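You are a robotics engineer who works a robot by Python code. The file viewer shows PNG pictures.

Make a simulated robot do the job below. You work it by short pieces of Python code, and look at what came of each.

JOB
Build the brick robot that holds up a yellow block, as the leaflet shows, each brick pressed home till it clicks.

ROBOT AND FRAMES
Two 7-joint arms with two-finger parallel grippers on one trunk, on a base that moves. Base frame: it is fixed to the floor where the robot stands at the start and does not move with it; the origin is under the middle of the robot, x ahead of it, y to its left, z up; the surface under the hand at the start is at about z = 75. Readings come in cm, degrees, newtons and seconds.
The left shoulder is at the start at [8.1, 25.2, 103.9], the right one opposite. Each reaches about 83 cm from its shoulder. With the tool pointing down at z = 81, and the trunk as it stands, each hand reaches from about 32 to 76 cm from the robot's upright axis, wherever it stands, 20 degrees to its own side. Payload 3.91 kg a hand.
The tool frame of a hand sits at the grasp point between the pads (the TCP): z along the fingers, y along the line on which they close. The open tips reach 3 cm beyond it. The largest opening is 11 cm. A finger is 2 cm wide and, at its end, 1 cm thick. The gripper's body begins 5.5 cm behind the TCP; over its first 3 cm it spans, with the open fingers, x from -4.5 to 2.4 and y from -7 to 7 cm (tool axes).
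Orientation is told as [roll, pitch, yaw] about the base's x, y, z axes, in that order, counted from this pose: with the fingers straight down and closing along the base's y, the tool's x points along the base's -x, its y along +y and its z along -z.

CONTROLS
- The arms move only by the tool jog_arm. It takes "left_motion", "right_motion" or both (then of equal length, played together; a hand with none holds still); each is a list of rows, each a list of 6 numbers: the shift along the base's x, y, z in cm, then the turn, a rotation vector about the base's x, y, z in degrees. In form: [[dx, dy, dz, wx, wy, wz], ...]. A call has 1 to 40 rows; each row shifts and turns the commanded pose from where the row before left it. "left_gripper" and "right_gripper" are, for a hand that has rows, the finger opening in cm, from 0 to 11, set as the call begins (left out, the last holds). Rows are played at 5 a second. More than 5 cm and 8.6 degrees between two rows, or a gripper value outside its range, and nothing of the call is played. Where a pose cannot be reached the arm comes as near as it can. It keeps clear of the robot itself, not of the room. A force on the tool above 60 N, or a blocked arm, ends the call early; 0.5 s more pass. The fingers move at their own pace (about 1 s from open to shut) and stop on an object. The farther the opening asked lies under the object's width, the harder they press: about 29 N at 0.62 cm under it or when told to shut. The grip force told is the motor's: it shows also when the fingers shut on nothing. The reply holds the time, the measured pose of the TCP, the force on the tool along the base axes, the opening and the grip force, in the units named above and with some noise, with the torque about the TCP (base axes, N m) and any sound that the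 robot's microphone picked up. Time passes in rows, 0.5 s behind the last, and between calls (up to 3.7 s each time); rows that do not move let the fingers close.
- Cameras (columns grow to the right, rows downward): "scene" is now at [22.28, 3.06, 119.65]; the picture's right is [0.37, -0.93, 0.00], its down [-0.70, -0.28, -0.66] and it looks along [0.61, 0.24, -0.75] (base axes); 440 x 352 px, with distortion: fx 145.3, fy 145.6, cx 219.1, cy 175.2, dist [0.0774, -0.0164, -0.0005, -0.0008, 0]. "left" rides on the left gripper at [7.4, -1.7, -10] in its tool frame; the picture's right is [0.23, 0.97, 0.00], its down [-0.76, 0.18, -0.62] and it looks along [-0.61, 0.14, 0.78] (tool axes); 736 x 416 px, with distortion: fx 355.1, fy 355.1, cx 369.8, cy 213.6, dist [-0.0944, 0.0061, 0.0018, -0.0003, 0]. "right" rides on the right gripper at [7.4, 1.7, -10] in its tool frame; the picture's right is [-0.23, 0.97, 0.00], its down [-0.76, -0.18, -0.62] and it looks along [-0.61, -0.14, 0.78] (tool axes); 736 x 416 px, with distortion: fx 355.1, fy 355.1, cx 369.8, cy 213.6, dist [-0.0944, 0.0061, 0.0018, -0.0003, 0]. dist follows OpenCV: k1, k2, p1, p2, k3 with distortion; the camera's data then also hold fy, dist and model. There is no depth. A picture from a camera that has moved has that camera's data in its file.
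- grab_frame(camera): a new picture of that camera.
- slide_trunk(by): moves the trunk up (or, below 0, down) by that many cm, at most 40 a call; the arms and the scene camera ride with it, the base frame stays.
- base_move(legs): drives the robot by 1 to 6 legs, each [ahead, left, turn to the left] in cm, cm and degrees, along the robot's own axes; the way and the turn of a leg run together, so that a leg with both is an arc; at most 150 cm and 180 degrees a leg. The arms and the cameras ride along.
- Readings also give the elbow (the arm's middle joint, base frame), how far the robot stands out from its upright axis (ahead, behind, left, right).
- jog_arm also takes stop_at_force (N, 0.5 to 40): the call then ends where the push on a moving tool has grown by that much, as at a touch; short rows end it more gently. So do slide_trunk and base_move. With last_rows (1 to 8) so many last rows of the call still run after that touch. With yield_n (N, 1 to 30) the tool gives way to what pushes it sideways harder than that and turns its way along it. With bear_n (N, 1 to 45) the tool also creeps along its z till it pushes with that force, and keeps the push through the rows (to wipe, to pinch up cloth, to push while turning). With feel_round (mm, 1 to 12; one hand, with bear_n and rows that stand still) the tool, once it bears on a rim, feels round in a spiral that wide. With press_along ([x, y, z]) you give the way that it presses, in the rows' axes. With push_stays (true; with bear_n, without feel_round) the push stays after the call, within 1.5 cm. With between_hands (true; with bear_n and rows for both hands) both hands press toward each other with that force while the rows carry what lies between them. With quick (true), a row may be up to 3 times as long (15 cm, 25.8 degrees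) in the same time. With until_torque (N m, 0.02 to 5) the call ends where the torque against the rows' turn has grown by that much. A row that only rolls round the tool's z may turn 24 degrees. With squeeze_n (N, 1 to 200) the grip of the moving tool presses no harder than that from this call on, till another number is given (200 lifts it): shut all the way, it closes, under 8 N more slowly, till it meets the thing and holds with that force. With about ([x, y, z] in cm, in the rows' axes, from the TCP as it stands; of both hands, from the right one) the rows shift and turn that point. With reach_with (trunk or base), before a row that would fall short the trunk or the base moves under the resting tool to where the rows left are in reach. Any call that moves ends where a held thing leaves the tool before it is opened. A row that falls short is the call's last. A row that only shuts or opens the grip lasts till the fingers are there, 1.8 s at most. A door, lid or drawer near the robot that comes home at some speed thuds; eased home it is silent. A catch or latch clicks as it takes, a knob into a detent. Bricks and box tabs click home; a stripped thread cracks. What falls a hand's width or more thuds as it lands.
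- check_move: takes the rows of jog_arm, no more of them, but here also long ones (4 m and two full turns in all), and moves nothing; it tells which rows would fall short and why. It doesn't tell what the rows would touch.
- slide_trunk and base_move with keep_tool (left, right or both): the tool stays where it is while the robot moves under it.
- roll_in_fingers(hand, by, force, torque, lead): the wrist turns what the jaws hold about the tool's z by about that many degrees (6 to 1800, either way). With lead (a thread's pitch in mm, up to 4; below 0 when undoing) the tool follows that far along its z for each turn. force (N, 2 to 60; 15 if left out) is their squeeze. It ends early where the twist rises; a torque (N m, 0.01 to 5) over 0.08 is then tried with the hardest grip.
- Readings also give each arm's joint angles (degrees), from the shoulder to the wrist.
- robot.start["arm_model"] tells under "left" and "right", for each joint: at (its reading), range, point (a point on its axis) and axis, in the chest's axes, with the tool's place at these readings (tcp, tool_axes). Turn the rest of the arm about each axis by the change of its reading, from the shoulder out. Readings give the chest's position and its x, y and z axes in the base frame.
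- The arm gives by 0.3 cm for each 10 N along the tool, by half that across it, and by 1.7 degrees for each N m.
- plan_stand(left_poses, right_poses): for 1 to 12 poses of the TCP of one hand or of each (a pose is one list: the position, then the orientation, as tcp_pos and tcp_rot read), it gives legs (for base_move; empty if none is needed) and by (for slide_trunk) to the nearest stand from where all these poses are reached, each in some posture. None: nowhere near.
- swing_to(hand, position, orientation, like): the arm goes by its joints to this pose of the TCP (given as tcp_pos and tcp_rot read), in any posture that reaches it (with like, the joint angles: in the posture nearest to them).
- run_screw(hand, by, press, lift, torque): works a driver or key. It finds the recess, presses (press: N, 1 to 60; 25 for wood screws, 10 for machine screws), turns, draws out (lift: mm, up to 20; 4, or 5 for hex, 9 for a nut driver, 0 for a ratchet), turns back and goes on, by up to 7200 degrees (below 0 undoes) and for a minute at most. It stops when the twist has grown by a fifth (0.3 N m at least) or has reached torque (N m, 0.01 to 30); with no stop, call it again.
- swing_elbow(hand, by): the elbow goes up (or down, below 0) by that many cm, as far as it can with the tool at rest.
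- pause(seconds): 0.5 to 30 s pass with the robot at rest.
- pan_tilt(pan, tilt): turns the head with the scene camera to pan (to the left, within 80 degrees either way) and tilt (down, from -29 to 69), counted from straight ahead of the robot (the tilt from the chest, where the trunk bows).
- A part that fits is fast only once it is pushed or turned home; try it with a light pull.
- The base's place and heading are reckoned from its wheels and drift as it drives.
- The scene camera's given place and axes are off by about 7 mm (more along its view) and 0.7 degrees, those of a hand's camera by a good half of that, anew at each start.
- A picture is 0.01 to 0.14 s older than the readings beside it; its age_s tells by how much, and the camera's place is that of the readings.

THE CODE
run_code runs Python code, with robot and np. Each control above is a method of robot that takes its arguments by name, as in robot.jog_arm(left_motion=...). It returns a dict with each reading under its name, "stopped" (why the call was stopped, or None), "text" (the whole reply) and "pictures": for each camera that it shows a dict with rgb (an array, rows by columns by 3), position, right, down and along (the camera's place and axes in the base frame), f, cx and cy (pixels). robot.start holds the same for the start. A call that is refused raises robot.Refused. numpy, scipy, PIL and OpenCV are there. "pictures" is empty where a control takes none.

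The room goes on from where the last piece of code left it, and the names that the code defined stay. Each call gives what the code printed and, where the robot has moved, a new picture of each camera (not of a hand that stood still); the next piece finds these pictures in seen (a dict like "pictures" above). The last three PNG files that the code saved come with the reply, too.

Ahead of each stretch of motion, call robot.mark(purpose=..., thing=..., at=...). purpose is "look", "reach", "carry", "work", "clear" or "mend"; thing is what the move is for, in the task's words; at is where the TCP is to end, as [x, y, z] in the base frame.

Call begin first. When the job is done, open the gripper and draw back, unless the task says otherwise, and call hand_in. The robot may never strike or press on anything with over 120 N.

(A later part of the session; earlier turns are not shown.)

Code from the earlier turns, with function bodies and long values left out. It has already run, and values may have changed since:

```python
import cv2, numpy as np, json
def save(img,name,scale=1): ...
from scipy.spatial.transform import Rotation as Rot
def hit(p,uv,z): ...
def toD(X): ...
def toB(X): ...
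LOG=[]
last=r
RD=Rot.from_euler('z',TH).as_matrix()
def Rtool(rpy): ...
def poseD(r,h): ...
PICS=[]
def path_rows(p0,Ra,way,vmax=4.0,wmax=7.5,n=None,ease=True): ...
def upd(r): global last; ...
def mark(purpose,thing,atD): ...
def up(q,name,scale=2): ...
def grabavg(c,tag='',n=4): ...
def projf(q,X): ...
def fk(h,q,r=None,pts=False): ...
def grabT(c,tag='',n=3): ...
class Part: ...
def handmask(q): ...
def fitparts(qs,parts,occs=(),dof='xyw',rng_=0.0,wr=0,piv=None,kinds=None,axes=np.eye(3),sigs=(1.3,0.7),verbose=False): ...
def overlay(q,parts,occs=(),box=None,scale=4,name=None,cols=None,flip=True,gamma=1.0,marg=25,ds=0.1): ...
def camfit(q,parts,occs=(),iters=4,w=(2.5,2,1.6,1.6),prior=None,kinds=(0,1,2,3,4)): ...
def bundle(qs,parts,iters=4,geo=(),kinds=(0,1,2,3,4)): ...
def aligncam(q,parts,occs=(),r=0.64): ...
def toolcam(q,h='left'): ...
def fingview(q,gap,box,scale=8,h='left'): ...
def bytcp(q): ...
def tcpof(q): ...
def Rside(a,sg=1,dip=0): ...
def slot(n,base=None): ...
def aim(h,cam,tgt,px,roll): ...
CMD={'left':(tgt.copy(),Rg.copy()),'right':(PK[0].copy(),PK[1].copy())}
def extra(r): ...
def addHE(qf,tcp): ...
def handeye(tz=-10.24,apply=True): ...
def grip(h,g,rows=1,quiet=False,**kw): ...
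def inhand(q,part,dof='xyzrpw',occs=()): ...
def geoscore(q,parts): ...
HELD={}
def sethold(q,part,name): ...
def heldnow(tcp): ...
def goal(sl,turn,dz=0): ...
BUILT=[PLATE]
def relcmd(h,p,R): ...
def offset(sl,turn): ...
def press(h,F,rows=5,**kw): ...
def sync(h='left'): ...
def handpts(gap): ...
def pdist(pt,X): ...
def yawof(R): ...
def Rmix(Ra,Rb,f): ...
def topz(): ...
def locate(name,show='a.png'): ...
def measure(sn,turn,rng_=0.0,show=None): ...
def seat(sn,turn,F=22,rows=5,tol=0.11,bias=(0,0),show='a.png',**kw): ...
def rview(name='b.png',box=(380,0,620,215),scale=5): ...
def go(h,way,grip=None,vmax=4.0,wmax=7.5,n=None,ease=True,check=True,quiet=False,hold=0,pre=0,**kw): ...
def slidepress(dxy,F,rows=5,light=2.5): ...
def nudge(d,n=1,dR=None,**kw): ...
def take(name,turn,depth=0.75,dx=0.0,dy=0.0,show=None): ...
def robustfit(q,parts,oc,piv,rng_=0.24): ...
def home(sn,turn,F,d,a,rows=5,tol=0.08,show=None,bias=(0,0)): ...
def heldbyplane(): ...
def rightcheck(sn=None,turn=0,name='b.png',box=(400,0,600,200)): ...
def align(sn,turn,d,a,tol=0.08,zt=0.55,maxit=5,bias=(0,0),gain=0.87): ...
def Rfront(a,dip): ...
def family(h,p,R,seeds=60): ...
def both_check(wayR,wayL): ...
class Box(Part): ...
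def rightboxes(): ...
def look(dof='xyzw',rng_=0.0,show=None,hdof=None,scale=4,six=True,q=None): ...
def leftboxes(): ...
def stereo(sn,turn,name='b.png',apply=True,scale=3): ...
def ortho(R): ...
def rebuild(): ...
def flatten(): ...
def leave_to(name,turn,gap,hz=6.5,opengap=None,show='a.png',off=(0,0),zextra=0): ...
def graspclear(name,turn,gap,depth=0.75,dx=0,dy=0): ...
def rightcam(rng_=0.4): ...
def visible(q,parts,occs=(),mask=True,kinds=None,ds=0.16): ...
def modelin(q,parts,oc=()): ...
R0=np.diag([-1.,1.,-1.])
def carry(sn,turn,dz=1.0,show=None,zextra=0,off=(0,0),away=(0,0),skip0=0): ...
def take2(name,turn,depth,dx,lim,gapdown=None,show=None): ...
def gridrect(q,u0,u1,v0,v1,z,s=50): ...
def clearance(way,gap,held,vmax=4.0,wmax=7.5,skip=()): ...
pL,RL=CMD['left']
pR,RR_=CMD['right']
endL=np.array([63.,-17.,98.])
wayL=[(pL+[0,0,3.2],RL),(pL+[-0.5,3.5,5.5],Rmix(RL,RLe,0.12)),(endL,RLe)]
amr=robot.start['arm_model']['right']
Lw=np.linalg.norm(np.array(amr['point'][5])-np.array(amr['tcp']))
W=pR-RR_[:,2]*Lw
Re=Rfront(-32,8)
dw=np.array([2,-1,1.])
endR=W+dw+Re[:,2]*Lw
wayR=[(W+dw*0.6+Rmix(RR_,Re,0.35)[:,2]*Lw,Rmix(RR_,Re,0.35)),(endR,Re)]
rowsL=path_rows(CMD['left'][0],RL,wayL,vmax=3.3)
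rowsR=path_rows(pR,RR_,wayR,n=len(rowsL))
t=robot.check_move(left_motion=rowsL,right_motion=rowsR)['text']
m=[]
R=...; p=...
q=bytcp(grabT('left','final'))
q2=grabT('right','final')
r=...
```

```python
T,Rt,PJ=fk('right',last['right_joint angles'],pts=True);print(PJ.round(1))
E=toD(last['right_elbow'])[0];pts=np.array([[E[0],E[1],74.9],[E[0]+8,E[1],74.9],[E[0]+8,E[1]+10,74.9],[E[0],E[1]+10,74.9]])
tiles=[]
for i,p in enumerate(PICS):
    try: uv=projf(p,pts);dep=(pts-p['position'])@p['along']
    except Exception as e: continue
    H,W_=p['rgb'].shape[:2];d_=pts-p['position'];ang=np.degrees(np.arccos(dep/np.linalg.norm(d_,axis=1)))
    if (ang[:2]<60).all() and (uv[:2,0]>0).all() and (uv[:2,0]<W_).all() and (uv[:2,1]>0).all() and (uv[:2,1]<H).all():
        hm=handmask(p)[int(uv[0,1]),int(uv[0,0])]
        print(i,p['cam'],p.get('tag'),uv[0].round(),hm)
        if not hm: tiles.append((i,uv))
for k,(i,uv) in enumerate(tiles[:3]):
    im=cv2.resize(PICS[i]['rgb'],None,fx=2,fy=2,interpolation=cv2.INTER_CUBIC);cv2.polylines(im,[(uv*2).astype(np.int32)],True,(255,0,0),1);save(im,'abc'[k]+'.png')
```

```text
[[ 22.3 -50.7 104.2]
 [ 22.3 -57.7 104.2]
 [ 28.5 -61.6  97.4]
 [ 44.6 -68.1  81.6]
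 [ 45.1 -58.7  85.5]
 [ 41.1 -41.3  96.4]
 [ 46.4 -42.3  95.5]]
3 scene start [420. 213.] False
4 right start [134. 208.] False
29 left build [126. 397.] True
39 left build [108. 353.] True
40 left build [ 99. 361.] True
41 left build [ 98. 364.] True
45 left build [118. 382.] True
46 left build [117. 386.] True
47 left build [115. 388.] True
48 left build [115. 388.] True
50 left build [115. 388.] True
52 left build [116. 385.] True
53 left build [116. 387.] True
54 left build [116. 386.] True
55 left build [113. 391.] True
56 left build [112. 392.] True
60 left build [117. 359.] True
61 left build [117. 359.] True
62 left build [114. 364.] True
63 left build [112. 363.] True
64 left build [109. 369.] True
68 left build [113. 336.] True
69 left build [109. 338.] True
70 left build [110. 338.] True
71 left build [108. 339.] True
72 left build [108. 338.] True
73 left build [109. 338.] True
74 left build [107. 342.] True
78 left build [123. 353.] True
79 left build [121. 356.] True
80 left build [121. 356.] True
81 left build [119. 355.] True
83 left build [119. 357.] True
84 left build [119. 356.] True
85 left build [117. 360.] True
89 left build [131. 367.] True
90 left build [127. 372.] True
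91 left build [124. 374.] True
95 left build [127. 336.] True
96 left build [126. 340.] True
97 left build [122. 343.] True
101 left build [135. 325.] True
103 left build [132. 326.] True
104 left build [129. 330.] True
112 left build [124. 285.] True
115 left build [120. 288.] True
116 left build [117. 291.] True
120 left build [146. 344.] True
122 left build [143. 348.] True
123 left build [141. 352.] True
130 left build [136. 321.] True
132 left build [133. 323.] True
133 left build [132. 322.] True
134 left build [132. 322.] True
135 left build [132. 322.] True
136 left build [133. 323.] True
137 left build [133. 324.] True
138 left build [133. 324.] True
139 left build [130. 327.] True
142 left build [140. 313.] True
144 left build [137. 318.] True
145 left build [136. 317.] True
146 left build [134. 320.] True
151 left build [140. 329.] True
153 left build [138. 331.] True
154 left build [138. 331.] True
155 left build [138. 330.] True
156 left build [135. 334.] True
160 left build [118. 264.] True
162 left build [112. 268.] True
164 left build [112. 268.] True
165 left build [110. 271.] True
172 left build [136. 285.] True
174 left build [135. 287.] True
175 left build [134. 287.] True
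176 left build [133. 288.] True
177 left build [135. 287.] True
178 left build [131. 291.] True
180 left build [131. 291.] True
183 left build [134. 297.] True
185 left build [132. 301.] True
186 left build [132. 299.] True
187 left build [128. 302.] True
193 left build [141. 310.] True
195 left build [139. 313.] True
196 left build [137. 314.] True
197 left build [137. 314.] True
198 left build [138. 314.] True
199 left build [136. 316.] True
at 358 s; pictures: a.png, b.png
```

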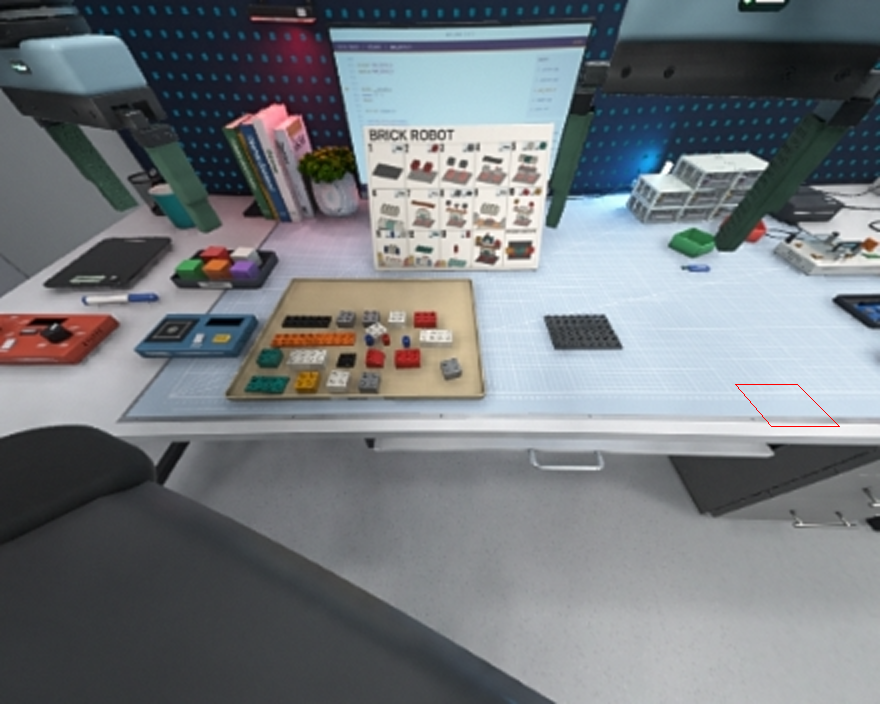

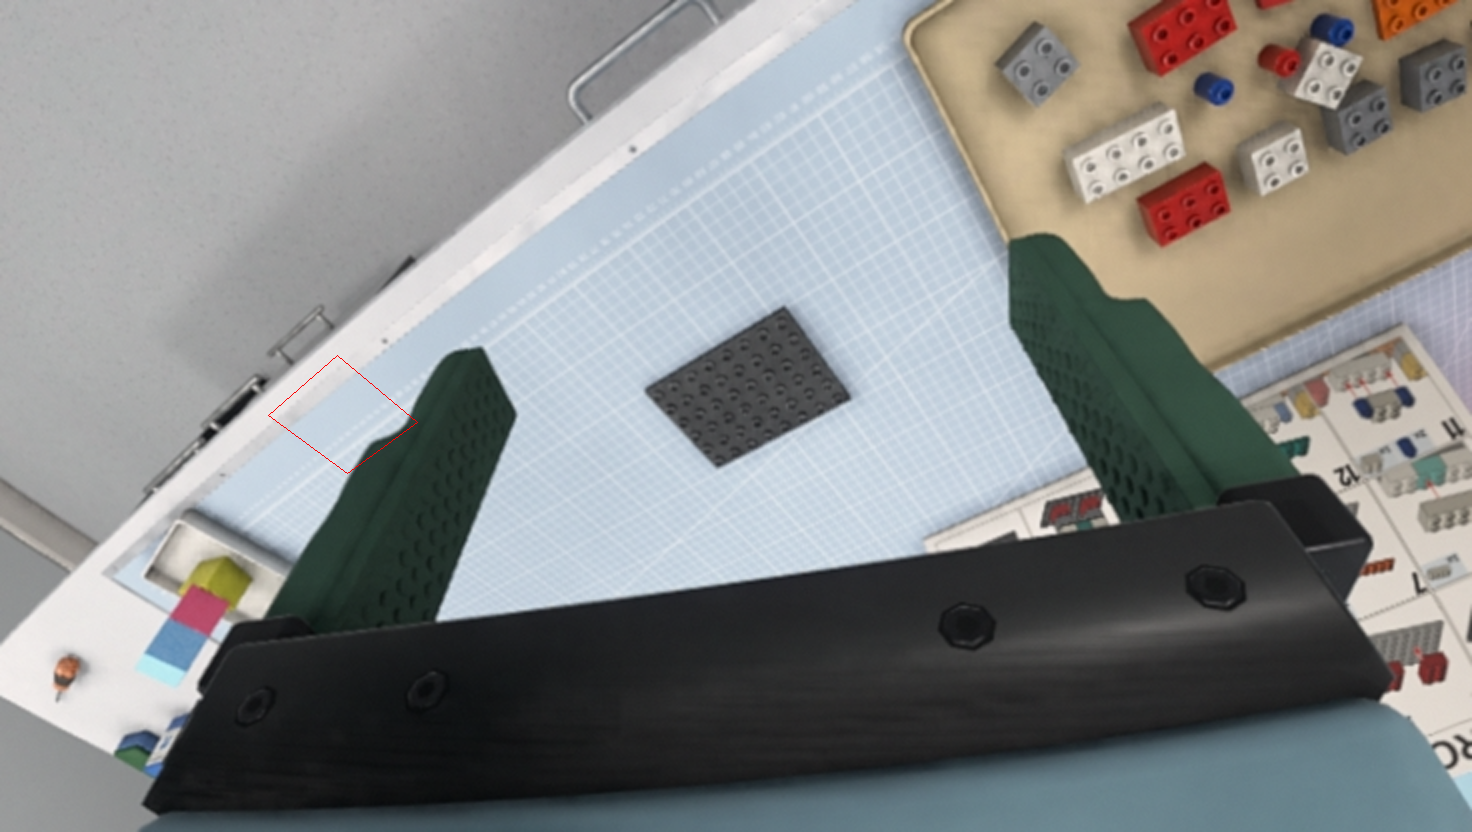

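```python
pR=poseD(last,'right')[0]
mark('mend','right elbow (lift it off the desk edge, hands clear)',pR+[0,0,10])
r=upd(robot.slide_trunk(by=10));extra(r);sync('left');sync('right')
print(r['text'])
print('elbow D',toD(r['right_elbow'])[0],poseD(r,'left')[0],poseD(r,'right')[0])
```

```text
>> the right forearm leant on something, up to 42 N
  >> hardest press of base, trunk or arm so far: 34 N
  >> stops so far: 2
  >> stopped: the arm was blocked (right forearm on something outside, right, 0.75 m up); the commanded pose is now the measured one
time: 358.3
left_tcp_pos: [71.05, 0.8, 99.22]
left_tcp_rot: [0.2, -0.2, 5.1]
left_ft_force: [0.3, -0.3, -0.4]
left_torque: [-0.01, 0.0, 0.0]
left_finger_gap: 5.03
left_grip_force: 0.0
left_joint angles: [135.8, 20.1, -82.9, 89.0, 101.5, -101.4, 53.7]
left_elbow: [49.27, 21.12, 111.54]
right_tcp_pos: [71.93, -19.56, 93.43]
right_tcp_rot: [-3.0, -80.4, 14.0]
right_ft_force: [0.1, -0.3, -0.2]
right_torque: [0.0, 0.0, -0.02]
right_finger_gap: 3.99
right_grip_force: 0.0
right_joint angles: [75.6, 23.1, -68.0, 143.0, -34.4, -114.9, 58.3]
right_elbow: [66.5, -46.75, 81.72]
the right forearm leant on something, up to 42 N
trunk travel left (down, up): [-30.4, 21.0]
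robot x, y, heading: [25.2, -24.86, 22.6]
stands out: [56.8, 31.6, 40.5, 43.3]
chest position: [31.14, -22.49, 105.38]
chest axes: [[0.7738, 0.3151, -0.5495], [-0.3772, 0.9261, -0.0001], [0.5089, 0.2074, 0.8355]]
head pan, tilt: [21.5, 48.8]
hardest press of base, trunk or arm so far: 34 N
stops so far: 2
stopped: the arm was blocked (right forearm on something outside, right, 0.75 m up); the commanded pose is now the measured one
elbow D [ 44.14 -68.26  81.72] [ 66.18 -25.87  99.22] [ 59.37 -45.08  93.43]
at 358 s; hardest press of base, trunk or arm so far: 34 N; pictures: scene, right
```

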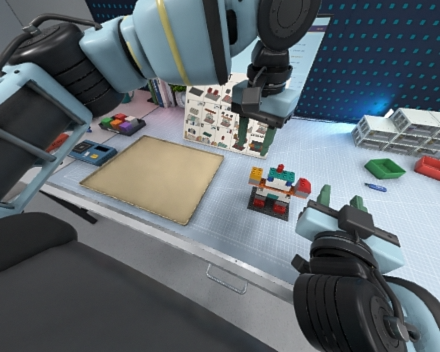

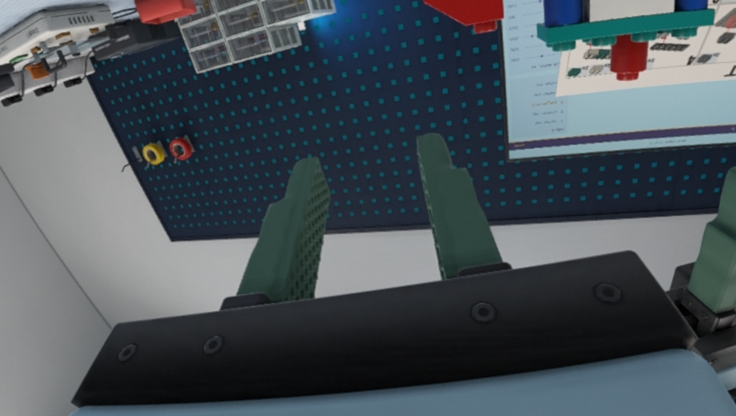

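```python
q0=np.array(last['right_joint angles'])
T0,Rt0,P0=fk('right',q0,pts=True);print('fk',T0,'measured',poseD(last,'right')[0])
for j in range(7):
    dq=np.zeros(7);dq[j]=5;T,Rt,P=fk('right',q0+dq,pts=True);print(j+1,'elbow',(P[3]-P0[3]).round(1),'fore',(P[4]-P0[4]).round(1),'wrist',(P[5]-P0[5]).round(1),'tcp',(T-T0).round(1))
TL,RtL,PL=fk('left',last['left_joint angles'],pts=True);print(PL.round(1),TL)
def trial(q1):
    q1=np.array(q1,float);out=[]
    for s in np.linspace(0,1,11):
        T,Rt,P=fk('right',q0+s*(q1-q0),pts=True);X=np.vstack([handpts(4.0),[[7.4,1.7,-10],[10,1.7,-10]]])@Rt.T+T
        XL=handpts(5.0)@RtL.T+TL
        out.append((P[3][2],min(pdist(o,X) for o in BUILT),np.linalg.norm(X[:,None]-XL[None],axis=2).min()))
    out=np.array(out);print(q1,'\n tcp',T.round(1),'z axis',Rt[:,2].round(2),'elbow',P[3].round(1),'wrist',P[5].round(1));print(' elbow z',out[:,0].round(1),'\n model',out[:,1].round(1),'\n left hand',out[:,2].round(1))
trial([100,30,-80,140,-30,-105,60])
trial([100,40,-80,140,-34,-105,58])
trial([95,45,-75,138,-34,-105,58])
```

```text
fk [ 59.52 -45.03  93.52] measured [ 59.37 -45.08  93.43]
1 elbow [1.9 0.  2. ] fore [1.5 0.  2.1] wrist [0.6 0.  1.7] tcp [0.8 0.  3.3]
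2 elbow [-0.7 -2.7  0.8] fore [-0.1 -2.5  0.1] wrist [ 0.9 -1.7 -1. ] tcp [ 0.7 -2.9 -0.7]
3 elbow [ 0.1 -0.1  0.2] fore [ 0.6 -0.4  0.7] wrist [ 1.2 -0.8  1.5] tcp [ 1.  -1.7  1.9]
4 elbow [0. 0. 0.] fore [-0.7 -0.2  0.5] wrist [-2.1 -1.1  1.2] tcp [-1.9  0.3  1.6]
5 elbow [0. 0. 0.] fore [0. 0. 0.] wrist [-0. -0. -0.] tcp [-0.1  0.8 -1.3]
6 elbow [0. 0. 0.] fore [0. 0. 0.] wrist [0. 0. 0.] tcp [0.3 1.4 0.9]
7 elbow [0. 0. 0.] fore [0. 0. 0.] wrist [0. 0. 0.] tcp [ 0.  0. -0.]
[[ 22.1 -14.3 104.3]
 [ 22.   -7.3 104.3]
 [ 31.2  -3.9 106.3]
 [ 53.5   1.4 111.6]
 [ 59.4  -6.6 114.2]
 [ 66.2 -25.9 118.3]
 [ 66.2 -25.9 112.8]] [ 66.24 -25.89  99.3 ]
[ 100.   30.  -80.  140.  -30. -105.   60.] 
 tcp [ 63.1 -42.8 102.9] z axis [ 0.98 -0.03  0.18] elbow [ 50.3 -71.7  92.8] wrist [ 44.5 -42.1  99.4]
 elbow z [81.6 82.6 83.6 84.7 85.8 86.9 88.  89.2 90.4 91.6 92.8] 
 model [ 4.2  4.8  5.5  6.2  6.8  7.5  8.2  8.9  9.6 10.1 10.4] 
 left hand [9.8 9.1 8.5 7.9 7.4 6.9 6.5 6.1 5.8 5.5 5.3]
[ 100.   40.  -80.  140.  -34. -105.   58.] 
 tcp [ 64.7 -49.9 103.3] z axis [ 0.95 -0.19  0.26] elbow [ 47.6 -76.8  93.9] wrist [ 46.6 -46.3  98.5]
 elbow z [81.6 82.7 83.9 85.1 86.3 87.6 88.9 90.1 91.4 92.7 93.9] 
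 model [4.2 4.7 5.3 6.2 7.2 8.  8.3 8.4 8.7 9.2 9.6] 
 left hand [9.8 9.4 9.  8.7 8.5 8.3 8.2 8.3 8.4 8.7 9.1]
[  95.   45.  -75.  138.  -34. -105.   58.] 
 tcp [ 66.1 -55.  101.8] z axis [ 0.92 -0.32  0.22] elbow [ 45.1 -79.1  92.8] wrist [ 48.6 -48.8  97.6]
 elbow z [81.6 82.6 83.7 84.8 85.9 87.1 88.2 89.4 90.5 91.7 92.8] 
 model [4.2 4.4 4.9 5.8 6.5 7.4 7.1 7.1 7.4 8.2 9.2] 
 left hand [ 9.8  9.6  9.5  9.6  9.8 10.1 10.5 10.9 11.5 12.1 12.8]
at 358 s; hardest press of base, trunk or arm so far: 34 N; pictures: none, as the robot has not moved
```

```python
print(hit(PICS[4],np.array([[109,290.],[95,257],[75,290],[145,283]]),76.0).round(1))
print(hit(PICS[4],np.array([[80,333.]]),88.0).round(1))
trial([103,31,-82,140,-42,-107,58])
trial([104,33,-84,139,-44,-108,58])
trial([104,33,-86,139,-40,-108,58])
```

```text
[[ 53.  -91.6  76. ]
 [ 46.3 -84.5  76. ]
 [ 48.6 -98.6  76. ]
 [ 56.2 -82.7  76. ]]
[[ 52.2 -87.8  88. ]]
[ 103.   31.  -82.  140.  -42. -107.   58.] 
 tcp [ 62.1 -44.7 107.1] z axis [ 0.91 -0.12  0.39] elbow [ 50.6 -72.2  94.2] wrist [ 44.7 -42.4  99.6]
 elbow z [81.6 82.7 83.9 85.1 86.3 87.6 88.9 90.2 91.5 92.9 94.2] 
 model [ 4.2  5.2  6.4  7.7  8.7  9.8 10.6 11.  10.7 10.3 10.2] 
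 left hand [9.8 9.  8.4 7.8 7.4 7.  6.8 6.7 6.6 6.5 6.5]
[ 104.   33.  -84.  139.  -44. -108.   58.] 
 tcp [ 62.5 -46.2 106.8] z axis [ 0.89 -0.17  0.42] elbow [ 50.2 -73.3  94.8] wrist [ 45.6 -43.   98.9]
 elbow z [81.6 82.8 84.  85.3 86.6 87.9 89.3 90.6 92.  93.4 94.8] 
 model [ 4.2  5.1  6.2  7.5  8.6  9.7  9.9 10.2 10.1  9.8  9.7] 
 left hand [9.8 9.1 8.5 7.9 7.5 7.1 6.9 6.8 6.8 6.9 6.9]
[ 104.   33.  -86.  139.  -40. -108.   58.] 
 tcp [ 63.  -45.4 104.6] z axis [ 0.93 -0.13  0.35] elbow [ 50.2 -73.3  94.7] wrist [ 45.3 -43.   98. ]
 elbow z [81.6 82.8 84.  85.2 86.5 87.9 89.2 90.6 91.9 93.3 94.7] 
 model [4.2 4.9 5.8 6.9 7.8 8.5 9.3 9.4 9.5 9.8 9.6] 
 left hand [9.8 9.2 8.6 8.1 7.6 7.2 6.8 6.5 6.3 6.2 6.1]
at 358 s; hardest press of base, trunk or arm so far: 34 N; pictures: none, as the robot has not moved
```

```python
q1=[103,31,-82,140,-42,-107,58];T,Rt=fk('right',np.array(q1,float))
pos=[float(x) for x in toB(T)[0]];ori=[float(x) for x in Rot.from_matrix(RD@Rt@R0).as_euler('xyz',degrees=True)]
print(pos,ori,np.abs(Rtool(ori)-RD@Rt).max())
mark('mend','right elbow (lift it off the desk edge, hand clear)',T)
try:
    r=upd(robot.swing_to(hand='right',position=pos,orientation=ori,like=q1));extra(r);sync('left');sync('right')
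    print(r['text']);print('elbow D',toD(r['right_elbow'])[0],poseD(r,'left')[0],poseD(r,'right')[0])
except robot.Refused as e: print('refused',e)
```

```text
[74.29823610360702, -18.226083345182634, 107.051579068935] [-155.35882295994384, -64.55040116305524, 167.47908525038852] 3.621222381211542e-05
  >> the right forearm leant on something, up to 9 N
  >> hardest press of base, trunk or arm so far: 34 N
  >> stops so far: 2
time: 360.1
left_tcp_pos: [71.18, 0.81, 99.21]
left_tcp_rot: [0.2, -0.1, 5.1]
left_ft_force: [0.5, 0.1, -0.7]
left_torque: [-0.03, 0.05, -0.02]
left_finger_gap: 5.03
left_grip_force: 0.0
left_joint angles: [135.7, 20.1, -82.9, 89.0, 101.4, -101.4, 53.7]
left_elbow: [49.27, 21.12, 111.54]
right_tcp_pos: [74.27, -18.2, 107.19]
right_tcp_rot: [-155.1, -64.8, 167.0]
right_ft_force: [-0.7, 0.1, 0.3]
right_torque: [-0.01, -0.02, 0.01]
right_finger_gap: 3.99
right_grip_force: 0.0
right_joint angles: [104.0, 31.0, -82.9, 140.1, -41.4, -107.9, 58.5]
right_elbow: [74.09, -48.08, 94.69]
the right forearm leant on something, up to 9 N
trunk travel left (down, up): [-30.4, 21.0]
robot x, y, heading: [25.23, -24.86, 22.6]
stands out: [56.9, 31.5, 40.5, 46.3]
chest position: [31.15, -22.5, 105.36]
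chest axes: [[0.7737, 0.3154, -0.5495], [-0.3775, 0.926, 0.0], [0.5088, 0.2075, 0.8355]]
head pan, tilt: [21.5, 48.8]
hardest press of base, trunk or arm so far: 34 N
stops so far: 2
elbow D [ 50.68 -72.33  94.69] [ 66.3  -25.91  99.21] [ 62.04 -44.7  107.19]
at 360 s; hardest press of base, trunk or arm so far: 34 N; pictures: scene, right
```

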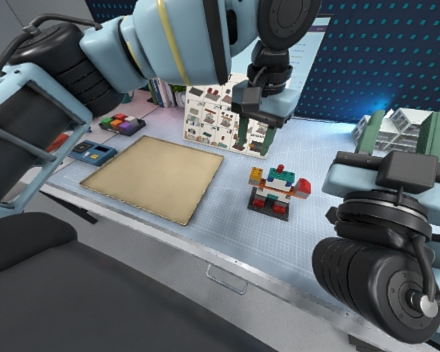

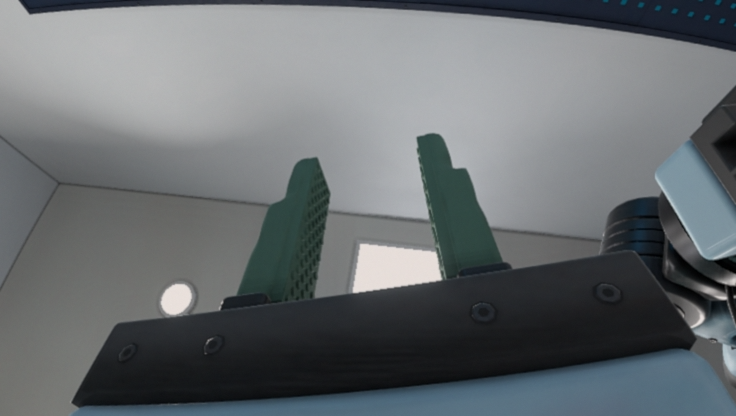

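```python
q=bytcp(grabT('left','final'))
q=look(q=q,rng_=0.4)
overlay(q,BUILT,name='a.png',scale=5,ds=0.25,marg=15)
for p in BUILT[1:]:
    x=p.copy();oc=[o for o in BUILT if o is not p]
    n=len(visible(q,[x],oc)[0])
    if n>40:
        s=fitparts(q,[x],oc,'z',sigs=(0.8,0.7));print(p.name,'dz',round(x.c[2]-p.c[2],2),'n',n,'score',round(s[0],1))
print('clicks heard',sum('click' in str(r.get('heard')) for r in LOG),'pieces',len(BUILT)-1,'other sounds',{str(r.get('heard')) for r in LOG})
sc=grabavg('scene','final',3);im=sc['rgb'][120:260,190:370];save(cv2.resize(im,None,fx=6,fy=6,interpolation=cv2.INTER_CUBIC),'b.png')
```

```text
model [ 67.03 -34.72  74.86] top moved [ 0.1   0.02 -0.14] rpy [-0.08  0.06  1.68] 6-4 [ 0.01 -0.   -0.02] score 8.3 2981 | right F [-0.61  0.35  0.3 ]
footR dz -0.04 n 149 score 7.1
footL dz 0.01 n 161 score 6.5
legR dz -0.06 n 65 score 5.7
legL dz -0.04 n 67 score 7.7
hip dz 0.0 n 83 score 13.7
bodyR dz 0.04 n 69 score 8.4
bodyM dz -0.05 n 62 score 12.6
bodyL dz 0.02 n 69 score 11.3
chest dz 0.06 n 105 score 9.2
arms dz 0.0 n 285 score 7.8
handR dz 0.1 n 75 score 7.8
handL dz 0.1 n 86 score 5.8
neck dz -0.01 n 47 score 13.3
jaw dz 0.02 n 153 score 10.9
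block dz -0.0 n 263 score 8.6
claw dz 0.02 n 211 score 9.7
face dz 0.1 n 65 score 9.2
cap dz -0.01 n 399 score 9.5
antenna dz -0.02 n 87 score 9.6
clicks heard 21 pieces 21 other sounds {'None', 'click'}
at 360 s; hardest press of base, trunk or arm so far: 34 N; pictures: a.png, b.png
```

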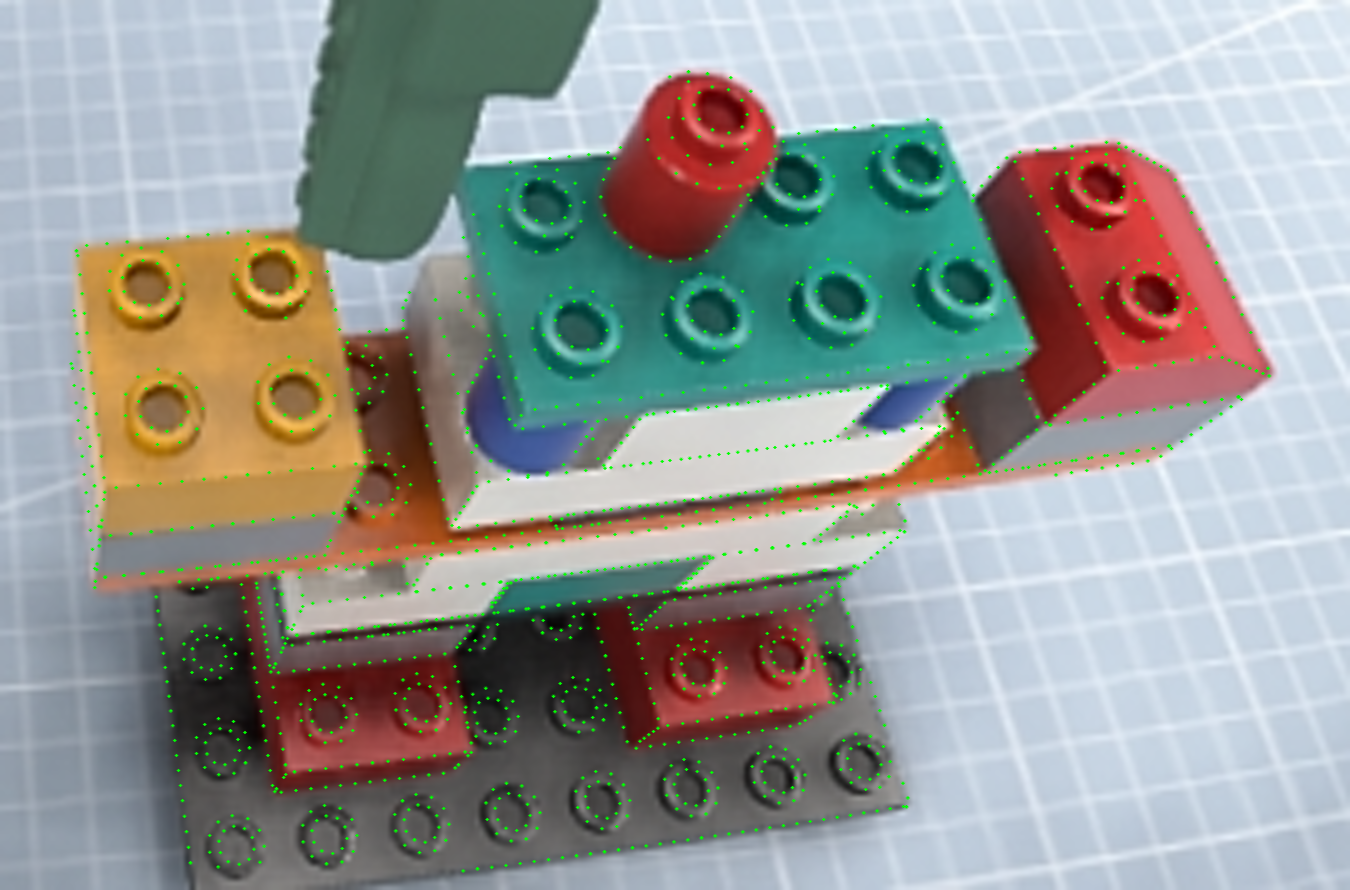

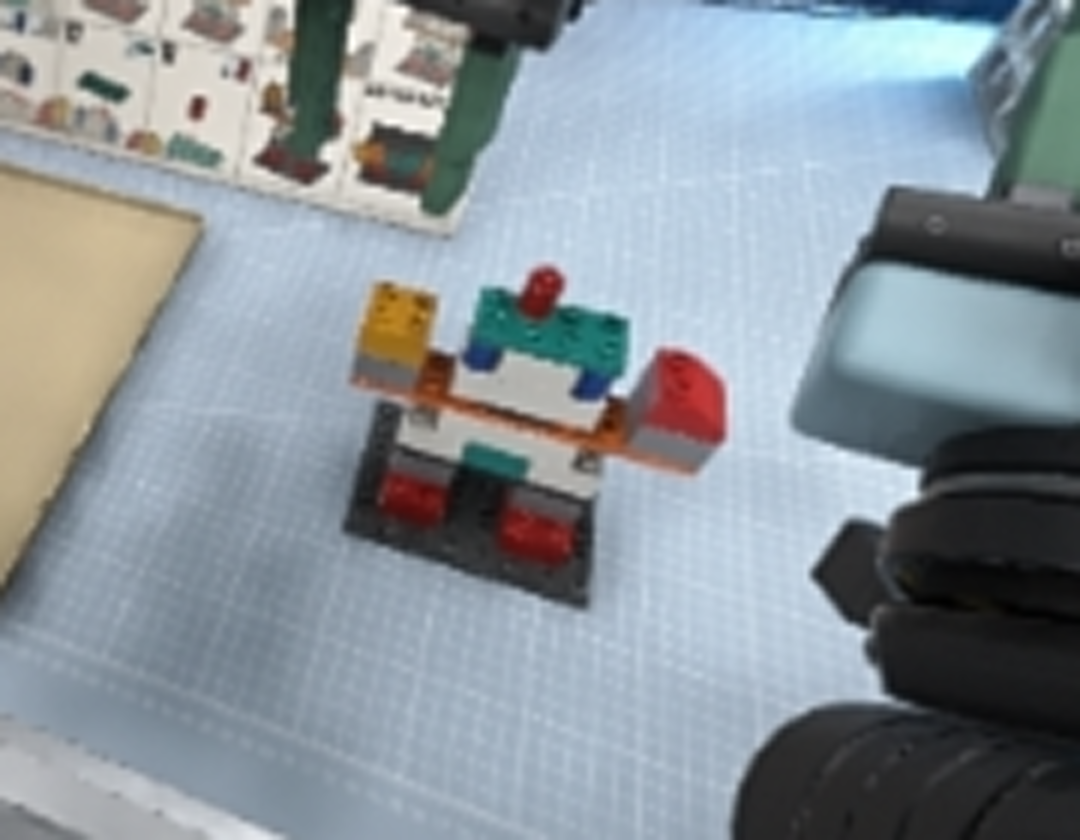

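Request:
hand_in()

```text
Handed in.
```

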